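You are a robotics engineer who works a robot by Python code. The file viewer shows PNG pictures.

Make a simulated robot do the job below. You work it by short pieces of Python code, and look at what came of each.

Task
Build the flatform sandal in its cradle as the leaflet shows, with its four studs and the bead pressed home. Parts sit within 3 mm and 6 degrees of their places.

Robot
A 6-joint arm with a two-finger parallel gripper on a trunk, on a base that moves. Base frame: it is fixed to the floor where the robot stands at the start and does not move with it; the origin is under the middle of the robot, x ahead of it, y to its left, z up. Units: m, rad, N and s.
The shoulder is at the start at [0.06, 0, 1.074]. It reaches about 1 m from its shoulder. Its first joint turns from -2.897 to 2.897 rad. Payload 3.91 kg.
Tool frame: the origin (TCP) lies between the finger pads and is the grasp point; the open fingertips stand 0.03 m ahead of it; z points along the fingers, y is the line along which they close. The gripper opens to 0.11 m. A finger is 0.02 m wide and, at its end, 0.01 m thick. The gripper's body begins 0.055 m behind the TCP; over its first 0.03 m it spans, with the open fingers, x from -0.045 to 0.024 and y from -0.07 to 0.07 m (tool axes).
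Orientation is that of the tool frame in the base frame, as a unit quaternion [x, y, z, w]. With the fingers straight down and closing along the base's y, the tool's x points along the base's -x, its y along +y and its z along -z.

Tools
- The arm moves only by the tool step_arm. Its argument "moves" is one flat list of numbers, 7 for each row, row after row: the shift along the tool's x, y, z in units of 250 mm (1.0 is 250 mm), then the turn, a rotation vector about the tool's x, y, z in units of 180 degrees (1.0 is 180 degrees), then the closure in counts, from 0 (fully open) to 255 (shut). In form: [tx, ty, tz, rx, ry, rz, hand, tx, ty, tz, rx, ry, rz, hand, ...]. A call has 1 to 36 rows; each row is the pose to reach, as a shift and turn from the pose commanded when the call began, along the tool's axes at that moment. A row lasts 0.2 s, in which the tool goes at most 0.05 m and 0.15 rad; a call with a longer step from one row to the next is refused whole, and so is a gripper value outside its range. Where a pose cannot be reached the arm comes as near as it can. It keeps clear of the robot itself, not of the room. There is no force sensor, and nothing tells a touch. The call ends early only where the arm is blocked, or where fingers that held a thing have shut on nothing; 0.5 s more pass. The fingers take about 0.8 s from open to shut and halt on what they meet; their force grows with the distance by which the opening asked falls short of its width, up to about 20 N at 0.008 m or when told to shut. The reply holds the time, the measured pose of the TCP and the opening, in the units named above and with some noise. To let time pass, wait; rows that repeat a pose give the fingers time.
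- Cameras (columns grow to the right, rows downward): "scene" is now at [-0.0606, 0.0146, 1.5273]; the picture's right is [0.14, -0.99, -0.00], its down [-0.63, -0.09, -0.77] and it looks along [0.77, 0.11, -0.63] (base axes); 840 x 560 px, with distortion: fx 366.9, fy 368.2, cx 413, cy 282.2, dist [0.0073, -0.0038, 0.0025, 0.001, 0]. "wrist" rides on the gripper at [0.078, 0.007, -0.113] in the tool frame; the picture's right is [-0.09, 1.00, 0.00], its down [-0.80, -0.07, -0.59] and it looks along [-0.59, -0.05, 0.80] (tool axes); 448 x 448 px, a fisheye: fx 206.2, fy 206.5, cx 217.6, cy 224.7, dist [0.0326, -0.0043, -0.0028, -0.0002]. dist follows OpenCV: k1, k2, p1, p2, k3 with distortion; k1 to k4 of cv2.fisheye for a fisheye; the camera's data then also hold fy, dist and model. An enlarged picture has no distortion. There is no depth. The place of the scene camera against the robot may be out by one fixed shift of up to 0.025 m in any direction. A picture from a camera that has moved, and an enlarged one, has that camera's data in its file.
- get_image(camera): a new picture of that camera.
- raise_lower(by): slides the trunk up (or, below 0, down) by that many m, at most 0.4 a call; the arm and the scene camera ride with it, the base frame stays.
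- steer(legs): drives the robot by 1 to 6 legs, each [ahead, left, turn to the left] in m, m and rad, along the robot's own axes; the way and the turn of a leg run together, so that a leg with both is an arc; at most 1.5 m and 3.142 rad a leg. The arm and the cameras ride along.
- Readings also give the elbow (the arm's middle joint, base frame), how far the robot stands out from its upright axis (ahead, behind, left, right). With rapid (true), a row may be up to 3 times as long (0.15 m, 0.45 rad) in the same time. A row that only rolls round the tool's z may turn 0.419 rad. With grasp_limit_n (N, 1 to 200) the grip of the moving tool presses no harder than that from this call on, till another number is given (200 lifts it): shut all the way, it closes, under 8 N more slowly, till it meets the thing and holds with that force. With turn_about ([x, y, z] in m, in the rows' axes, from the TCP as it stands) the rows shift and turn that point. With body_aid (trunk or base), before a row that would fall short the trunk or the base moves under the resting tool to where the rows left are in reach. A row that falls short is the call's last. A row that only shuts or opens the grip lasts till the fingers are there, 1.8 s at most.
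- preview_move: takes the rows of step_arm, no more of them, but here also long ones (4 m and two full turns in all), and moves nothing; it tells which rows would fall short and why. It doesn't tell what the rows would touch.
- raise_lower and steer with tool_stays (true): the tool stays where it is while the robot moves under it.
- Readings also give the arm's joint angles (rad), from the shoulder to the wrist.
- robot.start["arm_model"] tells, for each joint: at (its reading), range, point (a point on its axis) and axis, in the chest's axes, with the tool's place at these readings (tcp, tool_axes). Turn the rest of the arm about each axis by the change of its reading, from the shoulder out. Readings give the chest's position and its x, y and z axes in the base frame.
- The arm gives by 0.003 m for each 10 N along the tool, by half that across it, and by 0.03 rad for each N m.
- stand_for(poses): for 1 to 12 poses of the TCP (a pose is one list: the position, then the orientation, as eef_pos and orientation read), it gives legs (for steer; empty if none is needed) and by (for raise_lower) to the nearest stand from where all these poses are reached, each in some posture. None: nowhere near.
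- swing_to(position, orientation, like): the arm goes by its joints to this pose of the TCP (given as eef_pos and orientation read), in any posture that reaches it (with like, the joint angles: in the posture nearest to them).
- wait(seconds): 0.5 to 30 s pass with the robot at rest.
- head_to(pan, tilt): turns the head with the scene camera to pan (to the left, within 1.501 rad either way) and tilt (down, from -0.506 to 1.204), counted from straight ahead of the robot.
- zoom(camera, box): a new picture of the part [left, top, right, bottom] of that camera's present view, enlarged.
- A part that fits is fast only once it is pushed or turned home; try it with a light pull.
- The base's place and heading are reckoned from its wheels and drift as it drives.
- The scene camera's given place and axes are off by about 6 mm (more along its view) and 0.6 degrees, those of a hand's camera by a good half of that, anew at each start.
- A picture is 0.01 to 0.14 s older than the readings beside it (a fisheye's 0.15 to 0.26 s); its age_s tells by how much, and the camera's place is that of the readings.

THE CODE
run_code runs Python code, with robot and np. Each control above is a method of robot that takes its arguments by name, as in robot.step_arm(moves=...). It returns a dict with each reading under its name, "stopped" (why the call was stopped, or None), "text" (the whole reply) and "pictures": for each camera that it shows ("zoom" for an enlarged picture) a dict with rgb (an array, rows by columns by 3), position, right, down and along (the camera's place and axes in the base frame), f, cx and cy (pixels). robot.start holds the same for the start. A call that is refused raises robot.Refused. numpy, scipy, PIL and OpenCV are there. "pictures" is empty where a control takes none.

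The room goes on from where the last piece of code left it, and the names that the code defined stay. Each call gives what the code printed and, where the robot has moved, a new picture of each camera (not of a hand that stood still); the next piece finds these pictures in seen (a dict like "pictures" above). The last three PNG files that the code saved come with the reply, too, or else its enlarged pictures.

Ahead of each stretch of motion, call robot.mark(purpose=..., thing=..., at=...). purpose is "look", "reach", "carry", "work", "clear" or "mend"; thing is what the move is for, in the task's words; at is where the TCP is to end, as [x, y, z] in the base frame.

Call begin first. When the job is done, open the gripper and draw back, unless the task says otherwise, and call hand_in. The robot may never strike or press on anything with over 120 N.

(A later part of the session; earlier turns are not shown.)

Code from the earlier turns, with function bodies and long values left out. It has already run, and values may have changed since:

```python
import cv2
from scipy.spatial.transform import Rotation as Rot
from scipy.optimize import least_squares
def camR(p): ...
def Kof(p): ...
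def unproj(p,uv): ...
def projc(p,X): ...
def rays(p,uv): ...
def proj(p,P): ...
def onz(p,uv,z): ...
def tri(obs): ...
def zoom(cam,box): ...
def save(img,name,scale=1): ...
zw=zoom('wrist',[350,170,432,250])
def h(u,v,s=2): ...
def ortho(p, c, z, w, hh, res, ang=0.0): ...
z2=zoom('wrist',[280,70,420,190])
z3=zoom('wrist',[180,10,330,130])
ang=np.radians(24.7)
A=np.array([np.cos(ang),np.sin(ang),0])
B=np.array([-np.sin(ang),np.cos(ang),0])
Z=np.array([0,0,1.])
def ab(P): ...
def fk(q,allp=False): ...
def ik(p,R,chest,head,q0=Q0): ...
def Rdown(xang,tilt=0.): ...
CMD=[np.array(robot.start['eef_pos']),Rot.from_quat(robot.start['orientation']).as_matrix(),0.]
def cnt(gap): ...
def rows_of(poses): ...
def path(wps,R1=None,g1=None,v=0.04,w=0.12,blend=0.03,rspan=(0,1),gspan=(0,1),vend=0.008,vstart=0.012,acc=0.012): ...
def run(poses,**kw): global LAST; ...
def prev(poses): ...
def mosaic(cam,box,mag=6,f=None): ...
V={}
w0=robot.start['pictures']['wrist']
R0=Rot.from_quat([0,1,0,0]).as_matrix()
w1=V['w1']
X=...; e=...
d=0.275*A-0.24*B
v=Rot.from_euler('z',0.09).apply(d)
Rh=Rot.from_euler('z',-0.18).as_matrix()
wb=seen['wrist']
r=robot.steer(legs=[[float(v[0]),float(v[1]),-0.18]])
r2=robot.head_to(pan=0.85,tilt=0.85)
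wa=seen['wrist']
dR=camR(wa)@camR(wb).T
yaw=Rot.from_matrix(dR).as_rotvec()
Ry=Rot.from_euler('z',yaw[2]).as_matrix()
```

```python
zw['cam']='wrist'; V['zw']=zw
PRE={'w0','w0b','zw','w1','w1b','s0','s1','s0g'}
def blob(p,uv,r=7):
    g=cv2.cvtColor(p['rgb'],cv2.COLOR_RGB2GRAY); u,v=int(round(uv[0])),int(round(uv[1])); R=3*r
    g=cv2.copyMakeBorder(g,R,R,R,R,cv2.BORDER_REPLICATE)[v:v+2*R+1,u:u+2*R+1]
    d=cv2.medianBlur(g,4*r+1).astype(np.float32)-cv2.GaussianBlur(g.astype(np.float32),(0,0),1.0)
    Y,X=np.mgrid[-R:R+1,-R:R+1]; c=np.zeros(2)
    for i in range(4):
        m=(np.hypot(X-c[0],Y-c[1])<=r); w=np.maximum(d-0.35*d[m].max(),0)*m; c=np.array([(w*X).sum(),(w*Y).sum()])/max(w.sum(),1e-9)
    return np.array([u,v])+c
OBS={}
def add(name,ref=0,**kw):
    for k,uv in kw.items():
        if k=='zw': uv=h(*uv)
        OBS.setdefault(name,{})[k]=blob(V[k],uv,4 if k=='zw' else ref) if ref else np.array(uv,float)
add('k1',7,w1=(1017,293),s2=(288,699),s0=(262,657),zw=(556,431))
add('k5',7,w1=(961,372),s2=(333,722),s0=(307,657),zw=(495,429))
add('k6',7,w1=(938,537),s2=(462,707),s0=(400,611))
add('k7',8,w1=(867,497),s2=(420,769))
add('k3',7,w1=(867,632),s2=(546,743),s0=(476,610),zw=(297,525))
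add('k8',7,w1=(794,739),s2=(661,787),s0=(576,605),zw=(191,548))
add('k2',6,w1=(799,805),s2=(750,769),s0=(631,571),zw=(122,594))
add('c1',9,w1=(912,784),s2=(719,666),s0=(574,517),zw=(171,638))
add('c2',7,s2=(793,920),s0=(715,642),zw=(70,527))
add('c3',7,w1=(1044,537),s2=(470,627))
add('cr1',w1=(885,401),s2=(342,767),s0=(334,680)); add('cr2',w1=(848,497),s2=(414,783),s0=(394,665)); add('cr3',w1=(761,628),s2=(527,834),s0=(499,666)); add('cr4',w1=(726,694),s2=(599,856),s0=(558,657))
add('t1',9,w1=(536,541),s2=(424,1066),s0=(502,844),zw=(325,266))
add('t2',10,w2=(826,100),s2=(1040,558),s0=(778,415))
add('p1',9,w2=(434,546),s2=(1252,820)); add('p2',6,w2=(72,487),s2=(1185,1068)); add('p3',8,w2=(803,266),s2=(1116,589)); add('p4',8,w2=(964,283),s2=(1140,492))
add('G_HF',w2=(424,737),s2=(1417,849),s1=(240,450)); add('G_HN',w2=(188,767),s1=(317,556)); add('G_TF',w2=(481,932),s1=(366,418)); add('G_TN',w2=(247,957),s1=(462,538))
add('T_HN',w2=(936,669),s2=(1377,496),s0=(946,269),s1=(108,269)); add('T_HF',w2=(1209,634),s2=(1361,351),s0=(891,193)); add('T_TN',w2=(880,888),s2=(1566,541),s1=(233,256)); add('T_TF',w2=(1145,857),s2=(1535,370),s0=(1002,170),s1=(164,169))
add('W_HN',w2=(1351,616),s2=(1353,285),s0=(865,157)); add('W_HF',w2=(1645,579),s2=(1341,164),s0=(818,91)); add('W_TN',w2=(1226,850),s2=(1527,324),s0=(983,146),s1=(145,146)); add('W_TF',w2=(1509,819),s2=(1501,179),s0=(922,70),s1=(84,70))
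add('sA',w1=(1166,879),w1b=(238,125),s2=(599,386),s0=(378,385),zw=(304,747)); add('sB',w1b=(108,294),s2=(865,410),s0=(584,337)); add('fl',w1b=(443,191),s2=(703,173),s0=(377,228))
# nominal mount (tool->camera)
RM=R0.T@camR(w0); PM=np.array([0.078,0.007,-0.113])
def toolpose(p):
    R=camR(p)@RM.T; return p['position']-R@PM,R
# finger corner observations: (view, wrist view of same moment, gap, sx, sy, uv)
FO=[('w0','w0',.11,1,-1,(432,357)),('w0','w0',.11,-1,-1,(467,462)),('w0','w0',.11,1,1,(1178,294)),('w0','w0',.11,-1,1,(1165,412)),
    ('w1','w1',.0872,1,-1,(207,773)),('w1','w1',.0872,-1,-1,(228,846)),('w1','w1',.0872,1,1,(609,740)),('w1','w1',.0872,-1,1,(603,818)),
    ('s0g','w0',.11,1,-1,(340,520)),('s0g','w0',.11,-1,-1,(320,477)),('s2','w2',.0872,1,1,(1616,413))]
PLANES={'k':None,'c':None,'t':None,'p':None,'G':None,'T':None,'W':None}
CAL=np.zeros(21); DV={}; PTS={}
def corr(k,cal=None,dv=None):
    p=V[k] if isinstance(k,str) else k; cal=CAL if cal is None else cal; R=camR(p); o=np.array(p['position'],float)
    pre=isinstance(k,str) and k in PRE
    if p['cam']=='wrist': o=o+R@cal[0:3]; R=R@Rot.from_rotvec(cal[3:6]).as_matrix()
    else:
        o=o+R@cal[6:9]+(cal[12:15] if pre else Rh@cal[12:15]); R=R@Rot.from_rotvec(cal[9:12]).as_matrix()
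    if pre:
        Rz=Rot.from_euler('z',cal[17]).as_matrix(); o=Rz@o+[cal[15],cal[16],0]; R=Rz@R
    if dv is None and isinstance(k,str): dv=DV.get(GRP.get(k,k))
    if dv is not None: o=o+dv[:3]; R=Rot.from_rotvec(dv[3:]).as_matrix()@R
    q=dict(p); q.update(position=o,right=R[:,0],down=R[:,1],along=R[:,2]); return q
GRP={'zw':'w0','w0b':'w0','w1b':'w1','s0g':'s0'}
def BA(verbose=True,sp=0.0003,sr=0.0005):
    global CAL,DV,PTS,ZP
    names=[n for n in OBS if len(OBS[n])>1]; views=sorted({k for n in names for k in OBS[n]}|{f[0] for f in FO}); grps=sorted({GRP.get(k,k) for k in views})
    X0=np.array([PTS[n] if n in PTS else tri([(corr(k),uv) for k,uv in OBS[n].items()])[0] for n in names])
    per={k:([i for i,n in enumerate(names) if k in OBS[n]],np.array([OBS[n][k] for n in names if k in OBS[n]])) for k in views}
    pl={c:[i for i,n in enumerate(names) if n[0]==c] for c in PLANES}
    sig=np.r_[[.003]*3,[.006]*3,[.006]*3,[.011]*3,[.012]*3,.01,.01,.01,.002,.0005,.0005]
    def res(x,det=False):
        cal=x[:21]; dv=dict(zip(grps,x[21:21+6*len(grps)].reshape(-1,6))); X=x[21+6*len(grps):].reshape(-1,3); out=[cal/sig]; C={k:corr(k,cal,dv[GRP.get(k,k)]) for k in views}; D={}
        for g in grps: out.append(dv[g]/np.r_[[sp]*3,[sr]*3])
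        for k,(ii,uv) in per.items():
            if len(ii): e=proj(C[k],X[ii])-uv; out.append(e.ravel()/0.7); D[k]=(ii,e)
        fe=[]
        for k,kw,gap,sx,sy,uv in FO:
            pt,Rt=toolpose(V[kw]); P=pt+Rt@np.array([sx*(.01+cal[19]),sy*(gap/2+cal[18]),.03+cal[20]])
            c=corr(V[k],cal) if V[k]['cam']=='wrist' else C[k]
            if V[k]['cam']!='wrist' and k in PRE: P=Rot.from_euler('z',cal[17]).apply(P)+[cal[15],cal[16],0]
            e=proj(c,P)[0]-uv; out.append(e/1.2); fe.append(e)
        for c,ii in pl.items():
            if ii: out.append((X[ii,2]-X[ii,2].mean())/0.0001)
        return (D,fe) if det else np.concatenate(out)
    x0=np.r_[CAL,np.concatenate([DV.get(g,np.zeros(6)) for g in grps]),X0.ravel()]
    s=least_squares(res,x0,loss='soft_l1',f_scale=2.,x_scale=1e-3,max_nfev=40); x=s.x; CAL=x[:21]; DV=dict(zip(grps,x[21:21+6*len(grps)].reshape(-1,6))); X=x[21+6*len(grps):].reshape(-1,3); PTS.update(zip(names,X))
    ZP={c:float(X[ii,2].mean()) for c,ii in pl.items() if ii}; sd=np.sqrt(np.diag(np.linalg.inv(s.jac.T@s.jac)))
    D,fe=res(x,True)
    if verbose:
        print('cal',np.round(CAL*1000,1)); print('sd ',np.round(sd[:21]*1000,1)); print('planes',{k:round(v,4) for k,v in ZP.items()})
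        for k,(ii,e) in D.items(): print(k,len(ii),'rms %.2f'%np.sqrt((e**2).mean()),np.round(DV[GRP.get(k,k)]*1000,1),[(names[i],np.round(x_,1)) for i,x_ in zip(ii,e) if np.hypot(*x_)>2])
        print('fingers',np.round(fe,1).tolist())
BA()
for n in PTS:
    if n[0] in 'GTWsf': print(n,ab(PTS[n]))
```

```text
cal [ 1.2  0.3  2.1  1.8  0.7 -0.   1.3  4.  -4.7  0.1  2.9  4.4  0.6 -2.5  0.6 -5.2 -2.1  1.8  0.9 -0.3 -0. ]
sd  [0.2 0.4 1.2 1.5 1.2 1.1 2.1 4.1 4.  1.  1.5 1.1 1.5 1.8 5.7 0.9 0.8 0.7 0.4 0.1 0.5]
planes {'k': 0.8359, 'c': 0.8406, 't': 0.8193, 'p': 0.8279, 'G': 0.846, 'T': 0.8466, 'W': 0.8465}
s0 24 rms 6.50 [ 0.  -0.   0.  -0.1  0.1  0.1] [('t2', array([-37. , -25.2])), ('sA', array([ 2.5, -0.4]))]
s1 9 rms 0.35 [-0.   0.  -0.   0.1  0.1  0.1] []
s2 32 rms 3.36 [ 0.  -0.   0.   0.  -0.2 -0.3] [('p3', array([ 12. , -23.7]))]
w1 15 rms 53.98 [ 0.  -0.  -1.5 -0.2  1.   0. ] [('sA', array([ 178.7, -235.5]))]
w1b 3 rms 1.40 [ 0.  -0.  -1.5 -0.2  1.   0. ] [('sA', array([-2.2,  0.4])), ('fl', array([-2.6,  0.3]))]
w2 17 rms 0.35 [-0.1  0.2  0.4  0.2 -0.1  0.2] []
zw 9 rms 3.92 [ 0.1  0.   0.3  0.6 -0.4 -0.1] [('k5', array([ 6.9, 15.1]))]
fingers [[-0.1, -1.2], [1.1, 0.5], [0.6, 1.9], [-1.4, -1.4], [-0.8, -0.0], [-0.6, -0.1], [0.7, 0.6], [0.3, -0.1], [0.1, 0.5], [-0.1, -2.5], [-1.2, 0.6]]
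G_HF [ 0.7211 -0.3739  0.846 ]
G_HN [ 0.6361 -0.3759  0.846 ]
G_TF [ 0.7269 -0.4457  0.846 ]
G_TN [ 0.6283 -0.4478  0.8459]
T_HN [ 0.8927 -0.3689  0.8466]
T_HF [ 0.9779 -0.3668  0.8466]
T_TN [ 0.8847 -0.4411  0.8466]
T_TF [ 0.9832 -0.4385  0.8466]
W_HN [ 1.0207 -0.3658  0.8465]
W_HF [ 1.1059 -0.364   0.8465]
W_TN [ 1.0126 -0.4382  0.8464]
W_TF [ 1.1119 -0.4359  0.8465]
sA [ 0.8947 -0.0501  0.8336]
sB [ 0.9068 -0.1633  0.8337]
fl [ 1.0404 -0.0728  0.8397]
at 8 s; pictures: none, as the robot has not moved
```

```python
OBS['sB']['w1']=OBS['sA'].pop('w1'); del OBS['t2']['s0'], OBS['p3'], OBS['k5']['zw']
from scipy.ndimage import map_coordinates, gaussian_filter
def samp(p,uv):
    uv=np.asarray(uv,np.float32); sh=uv.shape[:-1]; uv=uv.reshape(sh[0],-1,2)
    return cv2.remap(p['rgb'],uv[...,0],uv[...,1],cv2.INTER_LINEAR).reshape(*sh,3).astype(float)
def circfit(p,C,r,span=0.0007,fixr=False,arc=(0,360),it=4,ax=None):
    # fits a horizontal circle's edge in view p; returns centre (same height), radius, rms
    ax=np.eye(3) if ax is None else ax
    C=np.array(C,float); th=np.radians(np.linspace(arc[0],arc[1],48,endpoint=False)); n2=np.c_[np.cos(th),np.sin(th)]; n=n2@ax[:,:2].T
    for i in range(it):
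        rr=r+np.linspace(-span,span,41); P=C+n[:,None]*rr[None,:,None]
        I=gaussian_filter(samp(p,proj(p,P.reshape(-1,3)).reshape(48,41,2)),(0.7,2,0),mode='nearest'); G=np.linalg.norm(np.gradient(I,axis=1),axis=2)
        j=G.argmax(1); e=rr[j]
        f=(lambda x:n2@x[:2]+r-e) if fixr else (lambda x:n2@x[:2]+r+x[2]-e)
        s=least_squares(f,np.zeros(3),loss='cauchy',f_scale=0.0001,x_scale=1e-3); C=C+ax[:,:2]@s.x[:2]; r=r+(0 if fixr else s.x[2])
    return C,r,float(np.median(np.abs(s.fun)))
BA(False)
for n in list(OBS):
    if n[0] in 'GTW':
        o=[]
        for k in OBS[n]:
            c=corr(k); C,r_,e=circfit(c,onz(c,OBS[n][k],PTS[n][2])[0],0.0035,span=0.0008 if k[0]=='w' else 0.0012); uv=proj(c,C)[0]; o.append((k,np.round(uv-OBS[n][k],1).tolist(),round(r_*1000,2),round(e*1000,2)))
            if k[0]=='w': OBS[n][k]=uv
        print(n,o)
BA()
for n in PTS:
    if n[0] in 'GTWsfc': print(n,ab(PTS[n]))
def W(a,b,z=0.): return a*A+b*B+z*Z
def omap(p,a0,b0,z,w,hh,res=0.0002,grid=0.01):
    im=ortho(p,W(a0,b0),z,w,hh,res,ang).copy(); H,Wd=im.shape[:2]; ov=im.copy()
    if grid:
        for a in np.arange(np.ceil((a0-hh/2)/grid),(a0+hh/2)/grid)*grid:
            v=int(round(H/2-(a-a0)/res)); cv2.line(ov,(0,v),(Wd,v),(255,255,255),1); cv2.putText(im,'%.3f'%a,(0,v),0,0.35,(255,255,0)); cv2.putText(ov,'%.3f'%a,(0,v),0,0.35,(255,255,0))
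        for b in np.arange(np.ceil((b0-w/2)/grid),(b0+w/2)/grid)*grid:
            u=int(round(Wd/2-(b-b0)/res)); cv2.line(ov,(u,0),(u,H),(255,255,255),1); cv2.putText(im,'%d'%round(b*1000),(u,10),0,0.35,(255,255,0)); cv2.putText(ov,'%d'%round(b*1000),(u,10),0,0.35,(255,255,0))
    return cv2.addWeighted(im,0.8,ov,0.2,0)
save(omap(corr('w2'),0.807,-0.395,0.8455,0.26,0.14),'a.png'); save(omap(corr('w1'),0.708,-0.035,ZP['c'],0.26,0.14),'b.png')
```

```text
G_HF [('w2', [-0.1, 0.6], np.float64(3.93), 0.04), ('s2', [-0.2, 0.1], np.float64(3.68), 0.05), ('s1', [0.2, 0.1], np.float64(3.65), 0.1)]
G_HN [('w2', [0.5, 0.3], np.float64(3.9), 0.1), ('s1', [-0.2, 0.0], np.float64(3.59), 0.1)]
G_TF [('w2', [0.2, 0.8], np.float64(3.8), 0.05), ('s1', [0.2, 0.5], np.float64(3.62), 0.08)]
G_TN [('w2', [0.4, 0.7], np.float64(3.76), 0.06), ('s1', [0.6, 0.0], np.float64(3.62), 0.07)]
T_HN [('w2', [-0.2, 0.9], np.float64(3.83), 0.05), ('s2', [-0.6, 0.1], np.float64(3.62), 0.06), ('s0', [0.1, 0.2], np.float64(3.66), 0.18), ('s1', [0.2, 0.2], np.float64(3.63), 0.11)]
T_HF [('w2', [-1.2, 1.8], np.float64(3.73), 0.04), ('s2', [0.1, 1.1], np.float64(3.59), 0.06), ('s0', [0.4, -0.1], np.float64(3.64), 0.1)]
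T_TN [('w2', [0.2, -0.1], np.float64(3.75), 0.04), ('s2', [-0.0, 0.6], np.float64(3.66), 0.07), ('s1', [0.8, 0.2], np.float64(3.69), 0.13)]
T_TF [('w2', [-0.5, 2.6], np.float64(3.7), 0.05), ('s2', [0.3, 0.4], np.float64(3.67), 0.06), ('s0', [-0.2, -0.3], np.float64(3.61), 0.11), ('s1', [-0.1, 0.4], np.float64(3.63), 0.22)]
W_HN [('w2', [-1.0, 1.2], np.float64(3.65), 0.04), ('s2', [0.9, 0.5], np.float64(3.63), 0.06), ('s0', [0.5, 0.1], np.float64(3.59), 0.13)]
W_HF [('w2', [-1.3, 1.1], np.float64(3.63), 0.05), ('s2', [-0.1, 0.5], np.float64(3.61), 0.08), ('s0', [-0.1, -0.1], np.float64(3.55), 0.11)]
W_TN [('w2', [-0.2, 0.7], np.float64(3.69), 0.04), ('s2', [-0.2, -0.4], np.float64(3.62), 0.08), ('s0', [-0.5, -0.4], np.float64(3.52), 0.11), ('s1', [-0.7, -0.6], np.float64(3.57), 0.14)]
W_TF [('w2', [-1.6, 1.5], np.float64(3.65), 0.04), ('s2', [-0.4, 0.6], np.float64(3.6), 0.07), ('s0', [0.1, 0.7], np.float64(3.58), 0.11), ('s1', [-0.4, 0.1], np.float64(3.45), 0.18)]
cal [ 1.5  0.3  1.6  1.8 -0.8 -0.8  0.8  3.6 -4.3 -0.5  3.5  4.3  0.  -2.6  1.1 -5.5 -1.8  1.5  1.1 -0.3 -0. ]
sd  [0.2 0.4 1.2 1.4 1.2 1.1 2.1 4.1 4.  1.  1.5 1.1 1.5 1.8 5.6 0.8 0.8 0.7 0.4 0.1 0.5]
planes {'k': 0.8358, 'c': 0.8404, 't': 0.8193, 'p': 0.8283, 'G': 0.8459, 'T': 0.846, 'W': 0.8458}
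s0 23 rms 0.55 [-0.  -0.   0.  -0.   0.   0.1] []
s1 9 rms 0.27 [-0.   0.  -0.   0.   0.   0.2] []
s2 31 rms 0.44 [ 0.  -0.  -0.  -0.  -0.1 -0.4] []
w1 15 rms 0.40 [ 0.1 -0.1 -1.6 -0.3  1.  -0.2] []
w1b 3 rms 0.94 [ 0.1 -0.1 -1.6 -0.3  1.  -0.2] []
w2 16 rms 0.20 [-0.1  0.2  0.4  0.3 -0.1  0.4] []
zw 8 rms 0.26 [ 0.1  0.1  0.3  0.7 -0.4  0. ] []
fingers [[-0.1, -1.3], [1.1, 0.3], [0.5, 2.1], [-1.5, -1.2], [-1.0, -0.1], [-0.8, -0.2], [0.7, 0.7], [0.3, -0.0], [0.0, 0.8], [-0.3, -2.3], [-1.0, 0.1]]
c1 [ 0.7491 -0.121   0.8404]
c2 [ 0.6448 -0.1616  0.8404]
c3 [ 0.7461 -0.0244  0.8404]
cr1 [0.671  0.0079 0.8404]
cr2 [ 0.6714 -0.0192  0.8404]
cr3 [ 0.6584 -0.0641  0.8404]
cr4 [ 0.655  -0.0909  0.8404]
G_HF [ 0.7208 -0.3739  0.8459]
G_HN [ 0.6357 -0.3758  0.8459]
G_TF [ 0.7267 -0.4459  0.8459]
G_TN [ 0.628  -0.448   0.8459]
T_HN [ 0.893  -0.3691  0.846 ]
T_HF [ 0.9782 -0.3671  0.846 ]
T_TN [ 0.8851 -0.4413  0.846 ]
T_TF [ 0.9837 -0.4391  0.846 ]
W_HN [ 1.0211 -0.3659  0.8458]
W_HF [ 1.1063 -0.3641  0.8458]
W_TN [ 1.0131 -0.4385  0.8458]
W_TF [ 1.1122 -0.4363  0.8458]
sA [ 0.8967 -0.0492  0.8319]
sB [ 0.907  -0.1632  0.833 ]
fl [ 1.0408 -0.0728  0.8388]
at 8 s; pictures: a.png, b.png
```

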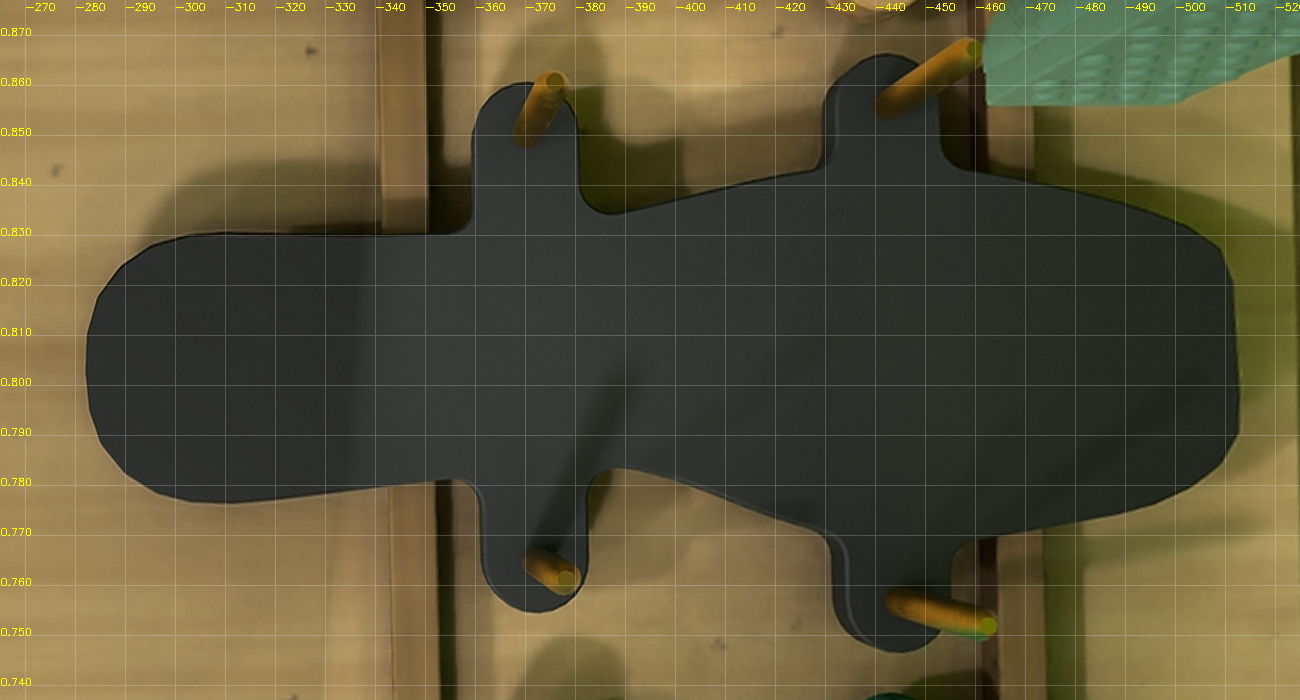

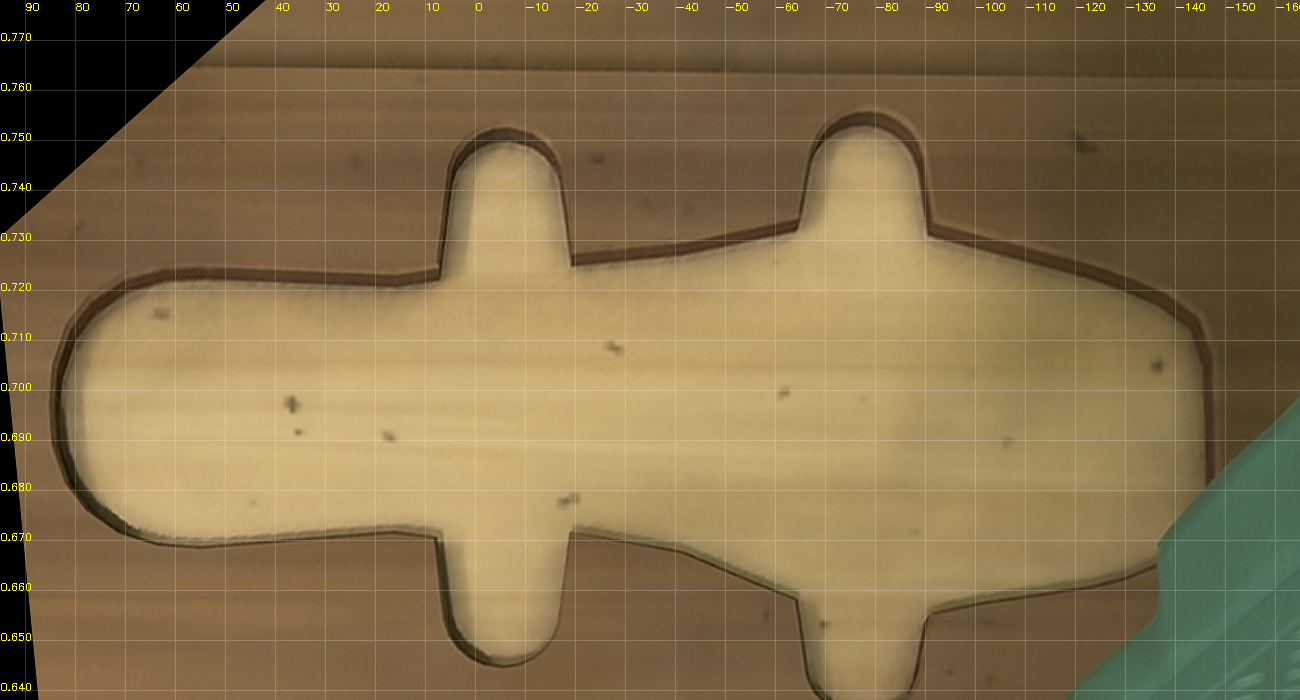

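```python
BA.__defaults__=(True,0.0008,0.002)
BA()
def crop(p,c,r,s=4,pts=(),lines=()):
    u,v=int(round(c[0])),int(round(c[1])); rx,ry=(r,r) if np.isscalar(r) else r
    M=np.array([[s,0,-s*(u-rx)],[0,s,-s*(v-ry)]],float); im=cv2.warpAffine(p['rgb'],M,(int(2*rx*s),int(2*ry*s)),flags=cv2.INTER_CUBIC)
    im=np.clip(255*(im/max(np.percentile(im,99.5),1))**0.75,0,255).astype(np.uint8)
    cols=[(255,0,0),(0,255,255),(255,0,255),(0,255,0),(255,255,0),(0,0,255)]
    for i,L in enumerate(lines):
        q=proj(p,L)@M[:,:2].T+M[:,2]
        for x in q:
            if abs(x).max()<1e4: cv2.circle(im,(int(round(x[0]*16)),int(round(x[1]*16))),12,cols[i%6],-1,cv2.LINE_AA,4)
    for x in pts:
        x=np.asarray(x,float); x=proj(p,x)[0] if len(x)==3 else x; q=M[:,:2]@x+M[:,2]; cv2.drawMarker(im,(int(round(q[0])),int(round(q[1]))),(0,255,255),cv2.MARKER_CROSS,9,1)
    st=10 if rx<=50 else (20 if rx<=120 else 50)
    for x in range(int(np.ceil((u-rx)/st))*st,u+rx,st): X=int(s*(x-u+rx)); cv2.line(im,(X,0),(X,6),(255,255,255)); cv2.putText(im,str(x),(X-12,17),0,0.33,(255,255,255))
    for y in range(int(np.ceil((v-ry)/st))*st,v+ry,st): Y=int(s*(y-v+ry)); cv2.line(im,(0,Y),(6,Y),(255,255,255)); cv2.putText(im,str(y),(8,Y+4),0,0.33,(255,255,255))
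    return im
def sheet(ims,n):
    H=max(i.shape[0] for i in ims); Wd=max(i.shape[1] for i in ims); ims=[cv2.copyMakeBorder(i,0,H-i.shape[0]+2,0,Wd-i.shape[1]+2,0) for i in ims]; ims+= [ims[0]*0]*(-len(ims)%n)
    return np.vstack([np.hstack(ims[i:i+n]) for i in range(0,len(ims),n)])
cw=corr('w2')
def fromo(u,v): return proj(cw,W(0.807+(350-v)*.0002,-0.395-(u-650)*.0002,0.8455))[0]
save(sheet([crop(V['w2'],c,35) for c in [(823,697),(543,730),(818,917),(551,945)]]+[crop(V['s2'],c,35) for c in [(1410,530),(1430,705),(1605,553)]]+[crop(V['s1'],(345,340),35)],4),'a.png')
save(sheet([crop(V['s2'],(1390,740),(110,60)),crop(V['s2'],(1380,490),(110,60)),crop(V['s2'],(1350,280),(110,60)),crop(V['s2'],(1300,1000),(110,60))],2),'b.png')
```

```text
cal [ 1.6  0.3  2.7  2.7 -1.6 -0.7  2.3  2.  -2.5 -1.   3.   4.2 -0.5 -2.6 -0.2 -4.3 -0.8  0.7  0.7 -0.4 -0. ]
sd  [0.4 0.5 1.4 2.4 2.1 1.3 2.6 4.2 4.2 1.8 2.4 2.1 2.6 2.7 5.6 1.4 1.7 1.8 0.5 0.1 0.5]
planes {'k': 0.8359, 'c': 0.8404, 't': 0.8197, 'p': 0.829, 'G': 0.8464, 'T': 0.8463, 'W': 0.846}
s0 23 rms 0.51 [-0.1  0.   0.1 -0.   0.2  0.4] []
s1 9 rms 0.25 [ 0.   0.  -0.  -0.2  0.1  0.7] []
s2 31 rms 0.41 [ 0.1 -0.1 -0.1  0.2 -0.2 -1.3] []
w1 15 rms 0.38 [ 0.6 -0.1 -1.1 -2.4  2.5  0.8] []
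w1b 3 rms 0.63 [ 0.6 -0.1 -1.1 -2.4  2.5  0.8] []
w2 16 rms 0.18 [-0.3  0.2  0.9  1.4 -0.1  0.8] []
zw 8 rms 0.16 [-0.   0.1  0.3  1.8 -0.8  0.2] []
fingers [[-0.2, -1.3], [1.1, 0.4], [0.7, 1.8], [-1.3, -1.2], [-0.8, -0.1], [-0.5, -0.1], [0.5, 0.6], [0.2, 0.0], [0.1, 1.1], [-0.1, -1.9], [-0.2, 0.3]]
at 8 s; pictures: a.png, b.png
```

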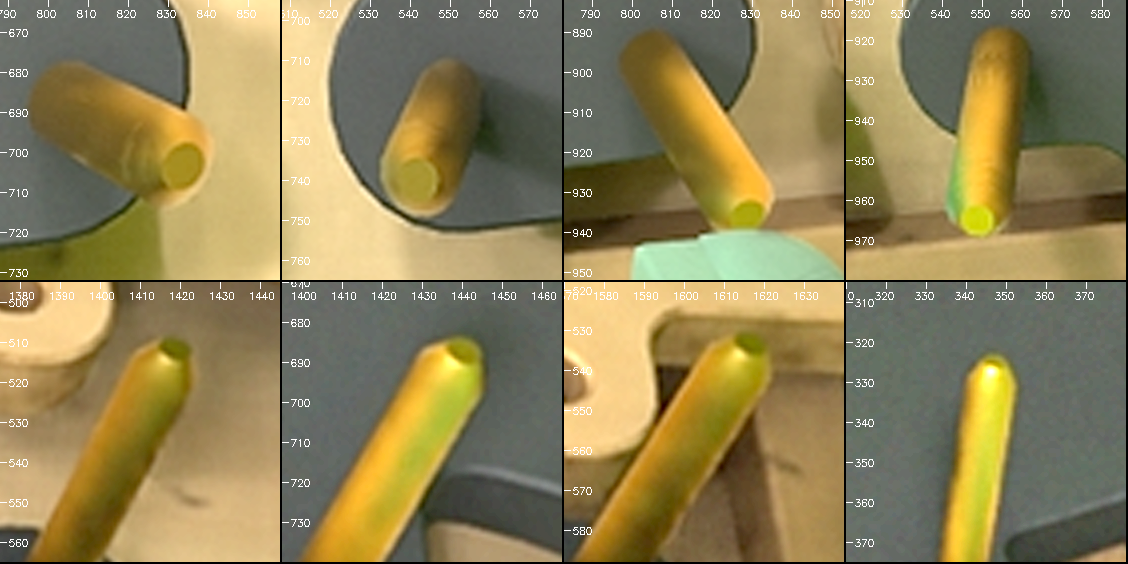

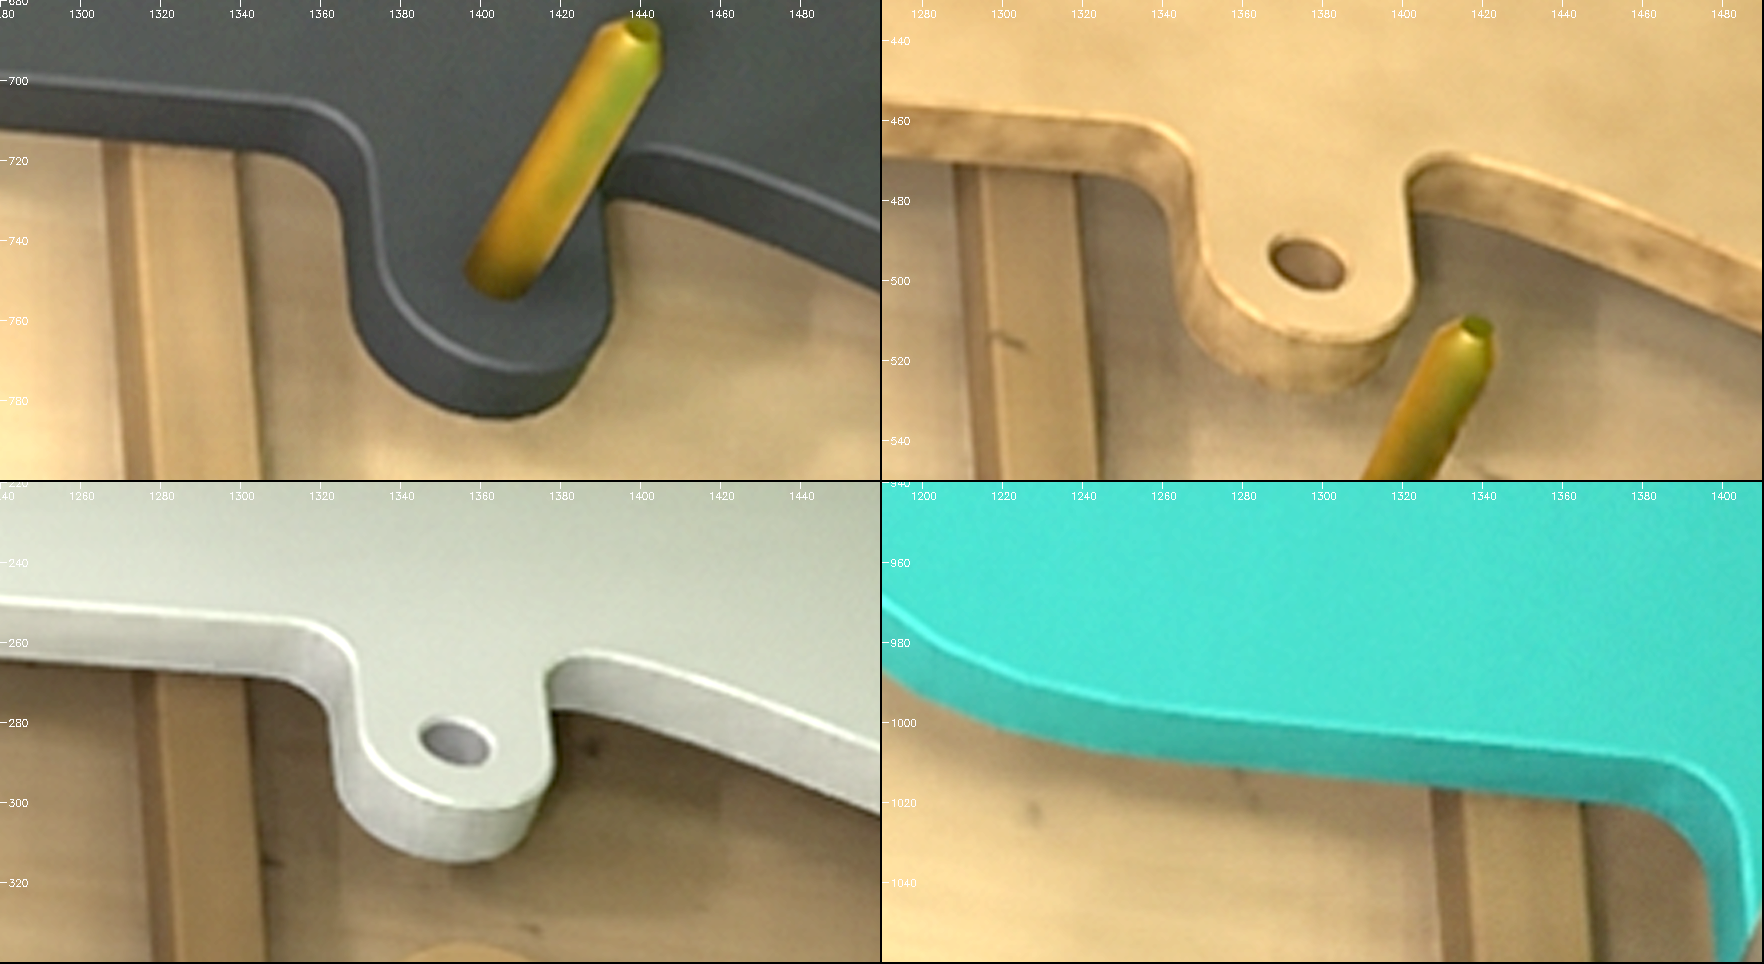

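```python
add('B_HF',w2=(833.6,703.2),s2=(1418.4,511.8)); add('B_HN',w2=(540.6,740.4),s2=(1439.8,687.2)); add('B_TF',w2=(828.9,935.5),s2=(1616.4,533.9)); add('B_TN',w2=(548.9,964.9),s1=(346.8,325.2))
PLANES['B']=None; BA(False); print(ZP)
for n in PTS:
    if n[0]=='B': print(n,ab(PTS[n]))
cs=corr('s2'); cw=corr('w2')
def zat(p,uv,P):
    o,d=rays(p,uv); d=d[0]; t=((P-o)[:2]@d[:2])/(d[:2]@d[:2]); X=o+d*t; return X[2],np.linalg.norm((X-P)[:2])
print('pin base',zat(cs,(1404,749),PTS['B_HN']),zat(cw,(805,687),PTS['B_HF']),zat(cw,(804,896),PTS['B_TF']),zat(cw,(554.8,923),PTS['B_TN']))
def thick(p,u,v0,v1,z,slope):
    P=onz(p,(u,v0),z)[0]; q=proj(p,[P-0.01*Z])[0]; return 10*(v1-v0)/((q[1]-v0)-slope*(q[0]-u))
print('black',thick(cs,1330,702,716.3,.846,.07),'tan',thick(cs,1310,458,471.7,.846,.07),'white',thick(cs,1280,251,266.8,.846,.07),'teal',thick(cs,1330,1002,1016.7,.846,.085))
for n in ('B_HF','B_HN','B_TN'): print(circfit(cw,PTS[n],0.0015,0.0004))
def solepose(P):
    # P: HN,HF,TN,TF -> origin, yaw of cross axis (rel. to A)
    P=ab(np.array(P)); d=(P[1]-P[0])+(P[3]-P[2]); return P.mean(0),np.arctan2(d[1],d[0])
HN=['HN','HF','TN','TF']
for c in 'BWGT':
    P=np.array([PTS[c+'_'+k] for k in HN]); o,y=solepose(P); print(c,o,np.degrees(y),np.round(1000*Rot.from_euler('z',-y).apply(ab(P)-o)[:,:2],2).tolist())
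# recess: ear end circles from the scene view
for k in ('s2','w1','s0'):
    c=corr(k)
    print(k,[ (np.round(ab(C)[:2],4).tolist(),round(float(r_),4)) for C,r_,e in [circfit(c,W(a_,b_,ZP['c']),0.0115,0.0012,arc=arc) for a_,b_,arc in [(.656,-.0055,(135,275)),(.741,-.006,(-45,95)),(.646,-.0775,(135,275)),(.7445,-.0785,(-45,95))]]])
save(omap(cs,0.695,-0.035,ZP['c'],0.26,0.14),'a.png'); save(crop(V['w1'],(945,455),(170,70),4),'b.png')
```

```text
{'k': 0.8358241255420289, 'c': 0.8403330274667589, 't': 0.8196186262773386, 'p': 0.8288321424595889, 'G': 0.8462984663186846, 'T': 0.8463340502769865, 'W': 0.8460900486159944, 'B': 0.8839704913092952}
B_HF [ 0.8498 -0.3702  0.884 ]
B_HN [ 0.7646 -0.3722  0.884 ]
B_TF [ 0.8554 -0.4419  0.884 ]
B_TN [ 0.757  -0.4442  0.884 ]
pin base (np.float64(0.8465931866903401), np.float64(0.0001608187052795556)) (np.float64(0.8474113714437802), np.float64(0.0003113521173077183)) (np.float64(0.8458799450846737), np.float64(0.00013800634903427748)) (np.float64(0.8458822501503944), np.float64(0.0001675519459448243))
black 8.718809222833874 tan 8.092629144318478 white 9.26248301424663 teal 9.588680156595009
(array([0.9269, 0.0187, 0.884 ]), np.float64(0.0015073065206165214), 2.5087589727992377e-05)
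(array([ 0.8503, -0.0193,  0.884 ]), np.float64(0.002072712490702562), 8.684337425412972e-05)
(array([ 0.8733, -0.0874,  0.884 ]), np.float64(0.0014690633940196878), 5.212682883879924e-05)
B [ 0.8067 -0.4071  0.884 ] 1.3367682492032789 [[-41.26, 35.93], [44.0, 35.92], [-50.59, -35.93], [47.84, -35.92]]
W [ 1.0622 -0.4011  0.8461] 1.254953663362138 [[-41.17, 36.08], [43.86, 36.01], [-50.76, -36.08], [48.07, -36.01]]
G [ 0.6781 -0.4107  0.8463] 1.2733833759679818 [[-41.13, 35.89], [43.68, 35.93], [-50.43, -35.89], [47.89, -35.93]]
T [ 0.9343 -0.404   0.8463] 1.2899353765149302 [[-41.03, 35.91], [43.89, 35.92], [-50.58, -35.91], [47.72, -35.92]]
s2 [([0.6574, -0.0063], 0.0117), ([0.742, -0.0074], 0.011), ([0.6468, -0.0781], 0.0115), ([0.7452, -0.0794], 0.0111)]
w1 [([0.6569, -0.0061], 0.0114), ([0.7418, -0.0074], 0.0112), ([0.6471, -0.0787], 0.0119), ([0.7451, -0.0793], 0.0112)]
s0 [([0.6568, -0.0065], 0.0109), ([0.7419, -0.0072], 0.0111), ([0.6463, -0.0784], 0.0108), ([0.7451, -0.0792], 0.0112)]
at 8 s; pictures: a.png, b.png
```

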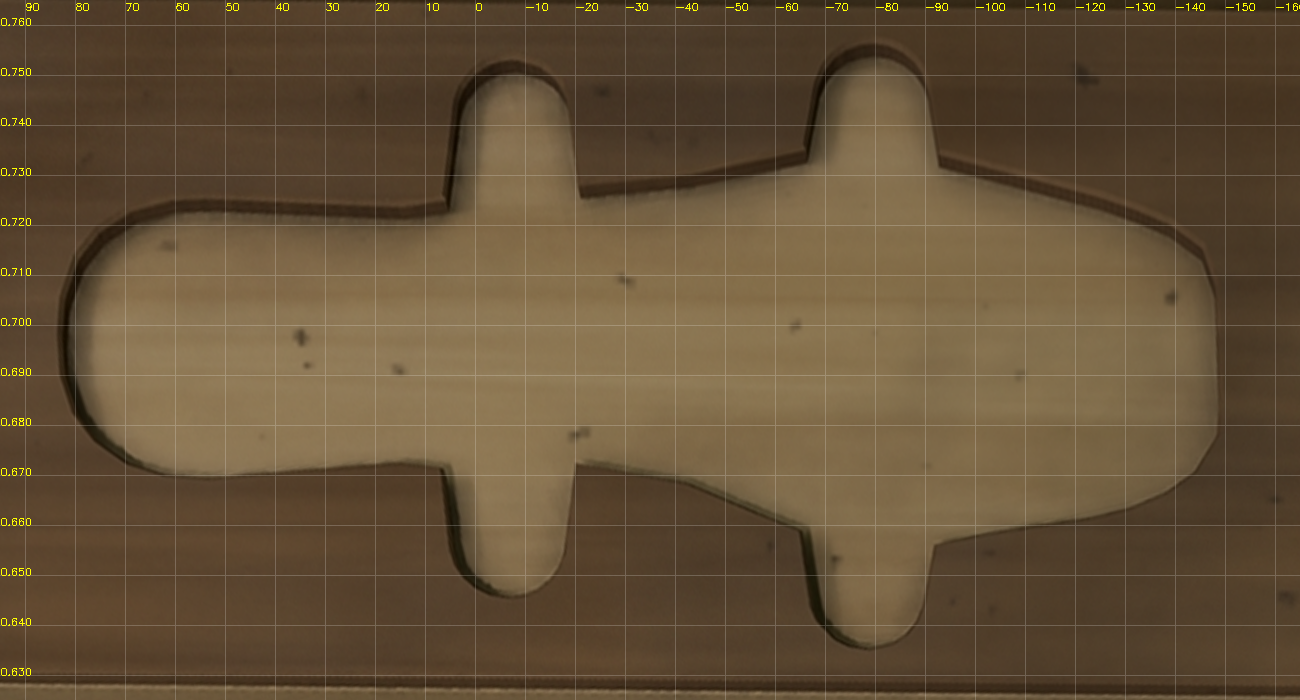

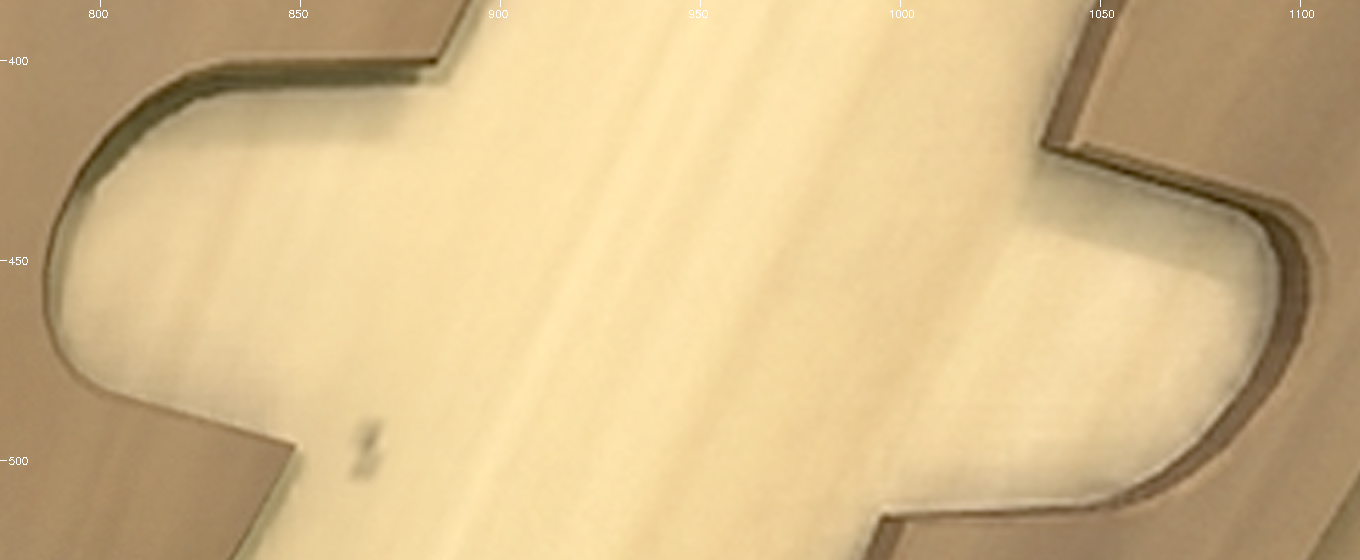

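```python
def mount():
    return PM+RM@CAL[0:3], RM@Rot.from_rotvec(CAL[3:6]).as_matrix()
def ttool(c):
    pm,Rm=mount(); R=camR(c)@Rm.T; return c['position']-R@pm,R
def offs(c,cmd=None):
    cmd=c['cmd'] if cmd is None else cmd; p,R=ttool(c); return p-cmd[0],Rot.from_matrix(R@cmd[1].T).as_rotvec()
dp,dr=offs(corr('w2')); print(ab(dp)*1000,np.degrees(ab(dr)))
def soleframe(c):
    o,y=solepose([PTS[c+'_'+k] for k in HN]); return W(*o),y
def Rz(y): return Rot.from_euler('z',y).as_matrix()
o,y=soleframe('B')
G=o+Rz(y)@W(0.0013,0.009); G[2]=0.8463-0.0045+0.03; RG=Rdown(ang+y+np.pi/2)
tgt=G-dp; Rt=Rot.from_rotvec(-dr).as_matrix()@RG
ps=path([tgt+0.06*Z,tgt],Rt,cnt(0.079),rspan=(0,0.6),gspan=(0,0.6)); prev(ps)
robot.mark(purpose='reach',thing='black sole',at=G.tolist())
r=run(ps)
def snapw(k,box=(95,70,345,262),f=900,mag=5): V[k]=mosaic('wrist',box,mag,f=f); V[k]['gap']=LAST['finger_gap']; return V[k]
snapw('w3',(40,25,420,262),700); save(V['w3']['rgb'],'a.png',0.7)
```

```text
[-0.9466  3.0009  3.843 ] [ 0.1169 -0.2243  0.0948]
every row is in reach
n 6 t 9.6 stop None ab [ 0.8071 -0.3994  0.8717] err mm [-1.7  1.7  3.7] rot deg [ 0.26 -0.06  0.05] gap 0.079
at 10 s; pictures: scene, wrist, a.png
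```

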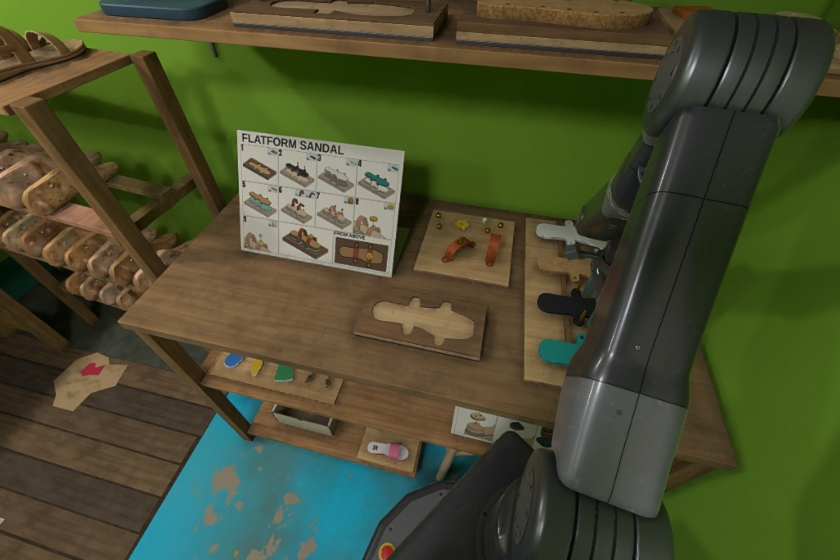

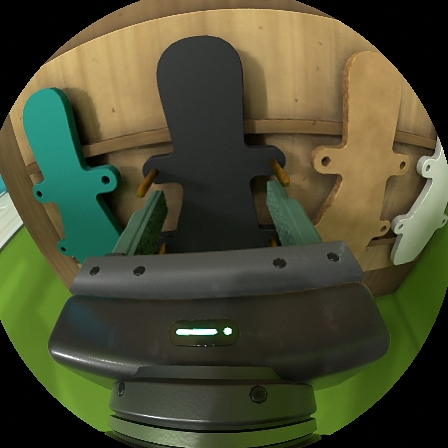

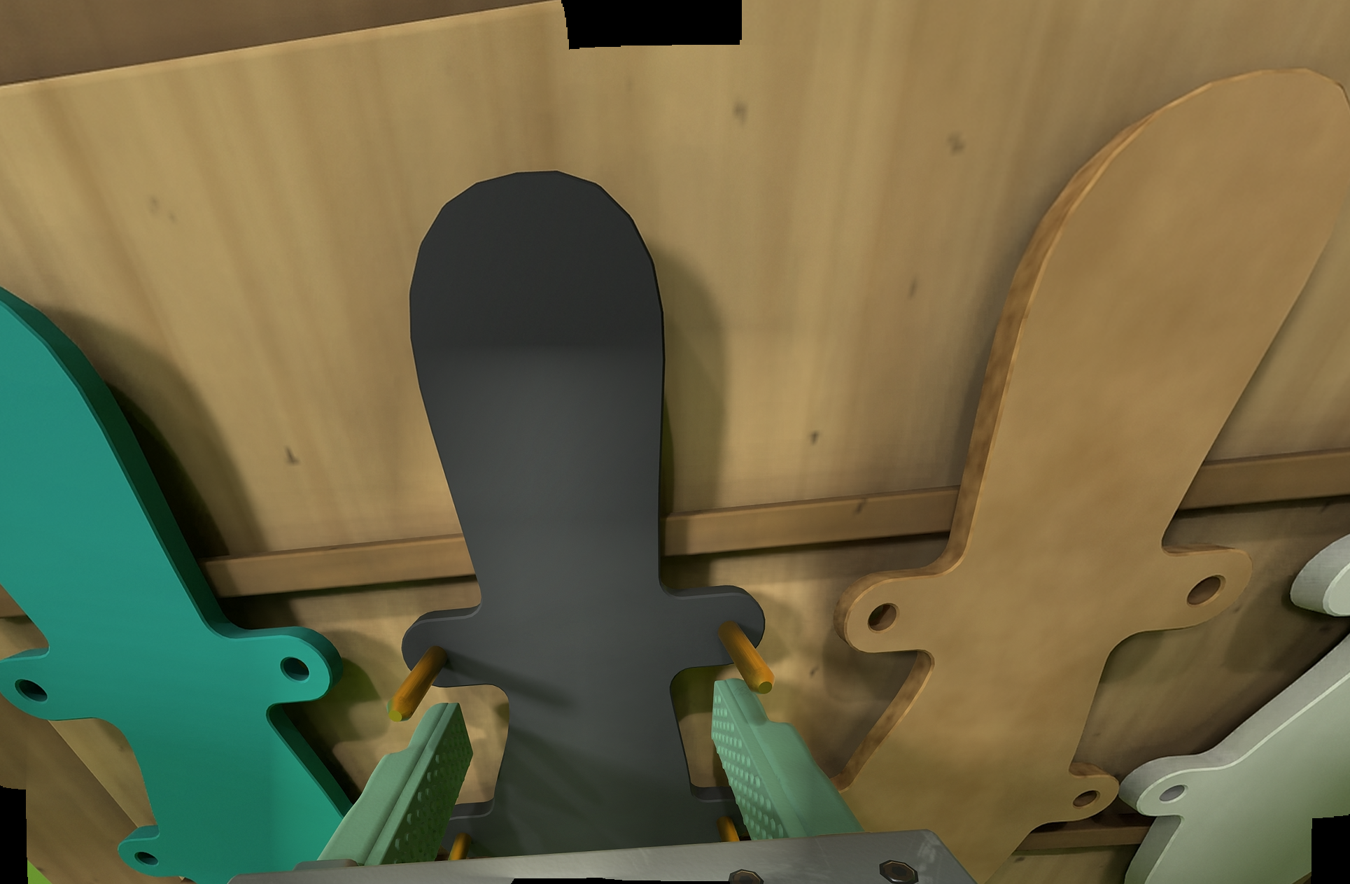

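```python
def patch(c,P,r,res=0.00015):
    n=int(r/res); g=np.arange(-n,n+1)*res; X,Y=np.meshgrid(g,g); Q=np.stack([P[0]+X,P[1]+Y,0*X+P[2]],-1)
    uv=proj(c,Q.reshape(-1,3)).reshape(2*n+1,2*n+1,2); H,Wd=c['rgb'].shape[:2]
    if (P-c['position'])@c['along']<0.02 or uv.min()<0 or uv[...,0].max()>Wd-1 or uv[...,1].max()>H-1: return None
    I=np.log(samp(c,uv).mean(2)+8).astype(np.float32); return cv2.GaussianBlur(I,(0,0),2.2)-cv2.GaussianBlur(I,(0,0),12)
def match(c,cref,P,r=0.003,search=0.003,res=0.00015):
    T=patch(cref,P,r+0.002); I=patch(c,P,r+search)
    if T is None or I is None: return None
    m=(T.shape[0]-(2*int(r/res)+1))//2; T=T[m:-m,m:-m]; S=cv2.matchTemplate(I,T,cv2.TM_CCOEFF_NORMED); j,i=np.unravel_index(S.argmax(),S.shape)
    if min(i,j)==0 or max(i,j)==S.shape[0]-1: return None
    ratio=I[j:j+T.shape[0],i:i+T.shape[0]].std()/T.std()
    if not 0.45<ratio<2.6: return None
    q=lambda a,b,c_:0.5*(a-c_)/(a-2*b+c_); n=(S.shape[0]-1)/2
    return P+res*np.array([i+q(*S[j,i-1:i+2])-n,j+q(*S[j-1:j+2,i])-n,0]),float(S.max())
def bestref(n,k=None):
    def q(kk):
        c=corr(kk); d=PTS[n]-c['position']; D=np.linalg.norm(d); return D/(min(c['f'],1100) if c['cam']=='wrist' else c['f'])/(abs(d[2])/D)**0.7
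    return min([x for x in OBS[n] if x!=k],key=q)
GONE=set()
def track(k,search=0.003,thr=0.8):
    c=corr(k); got=[]
    for n in PTS:
        if n in GONE or n not in OBS or k in OBS[n]: continue
        if n[0] in 'kctpq' and not n.startswith('cr'):
            kr=bestref(n); cr=corr(kr); m=match(c,cr,onz(cr,OBS[n][kr],PTS[n][2])[0],search=search)
            if m and m[1]>thr: got.append((n,m[0]))
    if not got: print(k,'nothing'); return
    d=np.array([g[1]-PTS[g[0]] for g in got]); md=np.median(d,0)
    for (n,P),e in zip(got,d):
        if np.linalg.norm(e-md)<0.0015: OBS[n][k]=proj(c,P)[0]
    print(k,'tracked',[n for n,_ in got if k in OBS[n]],np.round(ab(md)*1000,1))
def circobs(k,names,r,span=0.0008):
    c=corr(k)
    for n in names:
        C,r_,e=circfit(c,PTS[n],r,span); OBS[n][k]=proj(c,C)[0]; print(n,np.round(ab(C-PTS[n])*1000,2),round(r_*1000,2),round(e*1000,2))
def loc(k,sp=0.001,sr=0.003,v=True):
    ns=[n for n in OBS if k in OBS[n] and n in PTS]; X=np.array([PTS[n] for n in ns]); uv=np.array([OBS[n][k] for n in ns])
    s=least_squares(lambda x:np.r_[(proj(corr(k,None,x),X)-uv).ravel()/0.7,x[:3]/sp,x[3:]/sr],np.zeros(6),loss='soft_l1',f_scale=2,x_scale=1e-3); DV[GRP.get(k,k)]=s.x
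    if v: print('loc',k,len(ns),np.round(s.x*1000,1),'rms %.2f'%(0.7*np.sqrt((s.fun[:-6]**2).mean())))
def seed(k,pl,uvs,r=8):
    c=corr(k)
    for uv in uvs:
        n=pl+'_%d'%len(OBS); b=blob(V[k],uv,r); OBS[n]={k:b}; PTS[n]=onz(c,b,ZP[pl])[0]
PTS.pop('p3',None)
seed('w2','p',[(803,266),(871,515),(942,389),(362,347),(1446,263),(1465,362),(883,742),(517,833),(850,836),(676,1160)][:-1]); seed('w2','t',[(304,102),(237,125),(414,157)])
track('w3'); track('s2',0.0012); loc('w3')
circobs('w3',['G_HF','G_HN','G_TN','T_HN','T_HF','T_TF','W_TN'],0.0037)
loc('w3'); circobs('w3',['B_HF','B_HN'],0.0015,0.0004)
def fingerpts(k,gap=None):
    gap=V[k]['gap'] if gap is None else gap; p,R=ttool(corr(k))
    return [p+R@np.array([sx*(.01+CAL[19]),sy*(gap/2+CAL[18]),.03+CAL[20]]) for sy in(-1,1) for sx in(1,-1)]
BA(); c=corr('w3'); p,R=ttool(c); print('tool',ab(p),'depth',ZP['G']-(p[2]-0.03),np.degrees(ab(Rot.from_matrix(R@RG.T).as_rotvec())), 'rel',ab(Rz(-y)@(p-soleframe('B')[0])))
F=fingerpts('w3'); uv=proj(c,F)
save(sheet([crop(c,uv[:2].mean(0)-[30,0],85,4,F+[PTS['B_HN']]),crop(c,uv[2:].mean(0)+[20,0],85,4,F+[PTS['B_HF']])],2),'a.png')
```

```text
w3 tracked ['p_38', 'p_39', 'p_40'] [-0.6 -1.7  0. ]
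s2 tracked ['p_41', 'p_42', 'p_43', 'p_44', 'p_45', 'p_46', 't_47', 't_48', 't_49'] [-0.1 -0.1  0. ]
loc w3 3 [-0.7  1.3  3.   2.6  0.3  0.1] rms 0.15
G_HF [ 0.  -0.1  0. ] 4.09 0.08
G_HN [-0.07 -0.14  0.  ] 4.2 0.06
G_TN [0.58 0.16 0.  ] 3.51 0.06
T_HN [-0.02  0.13  0.  ] 3.75 0.05
T_HF [-0.23  0.06  0.  ] 3.62 0.03
T_TF [-0.15  0.23  0.  ] 3.57 0.07
W_TN [0.05 0.19 0.  ] 3.56 0.05
loc w3 10 [-0.8  1.4  3.1  1.9 -0.2 -0.4] rms 0.42
B_HF [-0.05 -0.    0.  ] 1.51 0.02
B_HN [0.26 0.12 0.  ] 1.51 0.02
cal [ 1.6  0.3  1.4  1.4 -1.6 -0.7  1.5  2.4 -3.1 -0.8  3.6  3.5 -1.5 -2.4  0.7 -5.1 -1.3  1.   1.1 -0.3 -0. ]
sd  [0.3 0.5 1.3 1.9 1.8 1.3 2.4 4.2 4.2 1.6 2.2 1.9 2.4 2.5 5.6 1.3 1.6 1.6 0.4 0.1 0.5]
planes {'k': 0.8354, 'c': 0.84, 't': 0.8191, 'p': 0.8281, 'G': 0.8459, 'T': 0.8458, 'W': 0.8457, 'B': 0.8835}
s0 23 rms 0.51 [-0.1  0.   0.   0.1 -0.   0.4] []
s1 10 rms 0.27 [ 0.   0.  -0.   0.1 -0.   0.6] []
s2 43 rms 0.39 [ 0.1 -0.1 -0.  -0.3 -0.1 -1.2] []
w1 15 rms 0.38 [ 0.7  0.1 -1.9 -2.   2.9  0.9] []
w1b 3 rms 0.63 [ 0.7  0.1 -1.9 -2.   2.9  0.9] []
w2 32 rms 0.20 [-0.   0.  -0.   0.5 -0.7  1. ] []
w3 12 rms 0.14 [-0.3  1.   1.8  1.1 -0.4 -0.2] []
zw 8 rms 0.17 [-0.1 -0.   0.2  0.9 -0.2  0.2] []
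fingers [[-0.0, -1.2], [1.2, 0.4], [0.4, 2.0], [-1.5, -1.2], [-1.1, 0.0], [-0.8, -0.1], [0.8, 0.7], [0.4, -0.0], [0.1, 1.2], [-0.2, -2.0], [-0.7, 0.1]]
tool [ 0.8082 -0.3977  0.8735] depth 0.0023611324939332157 [-0.0131  0.1089  0.0661] rel [ 0.0013  0.0097 -0.01  ]
at 10 s; pictures: a.png
```

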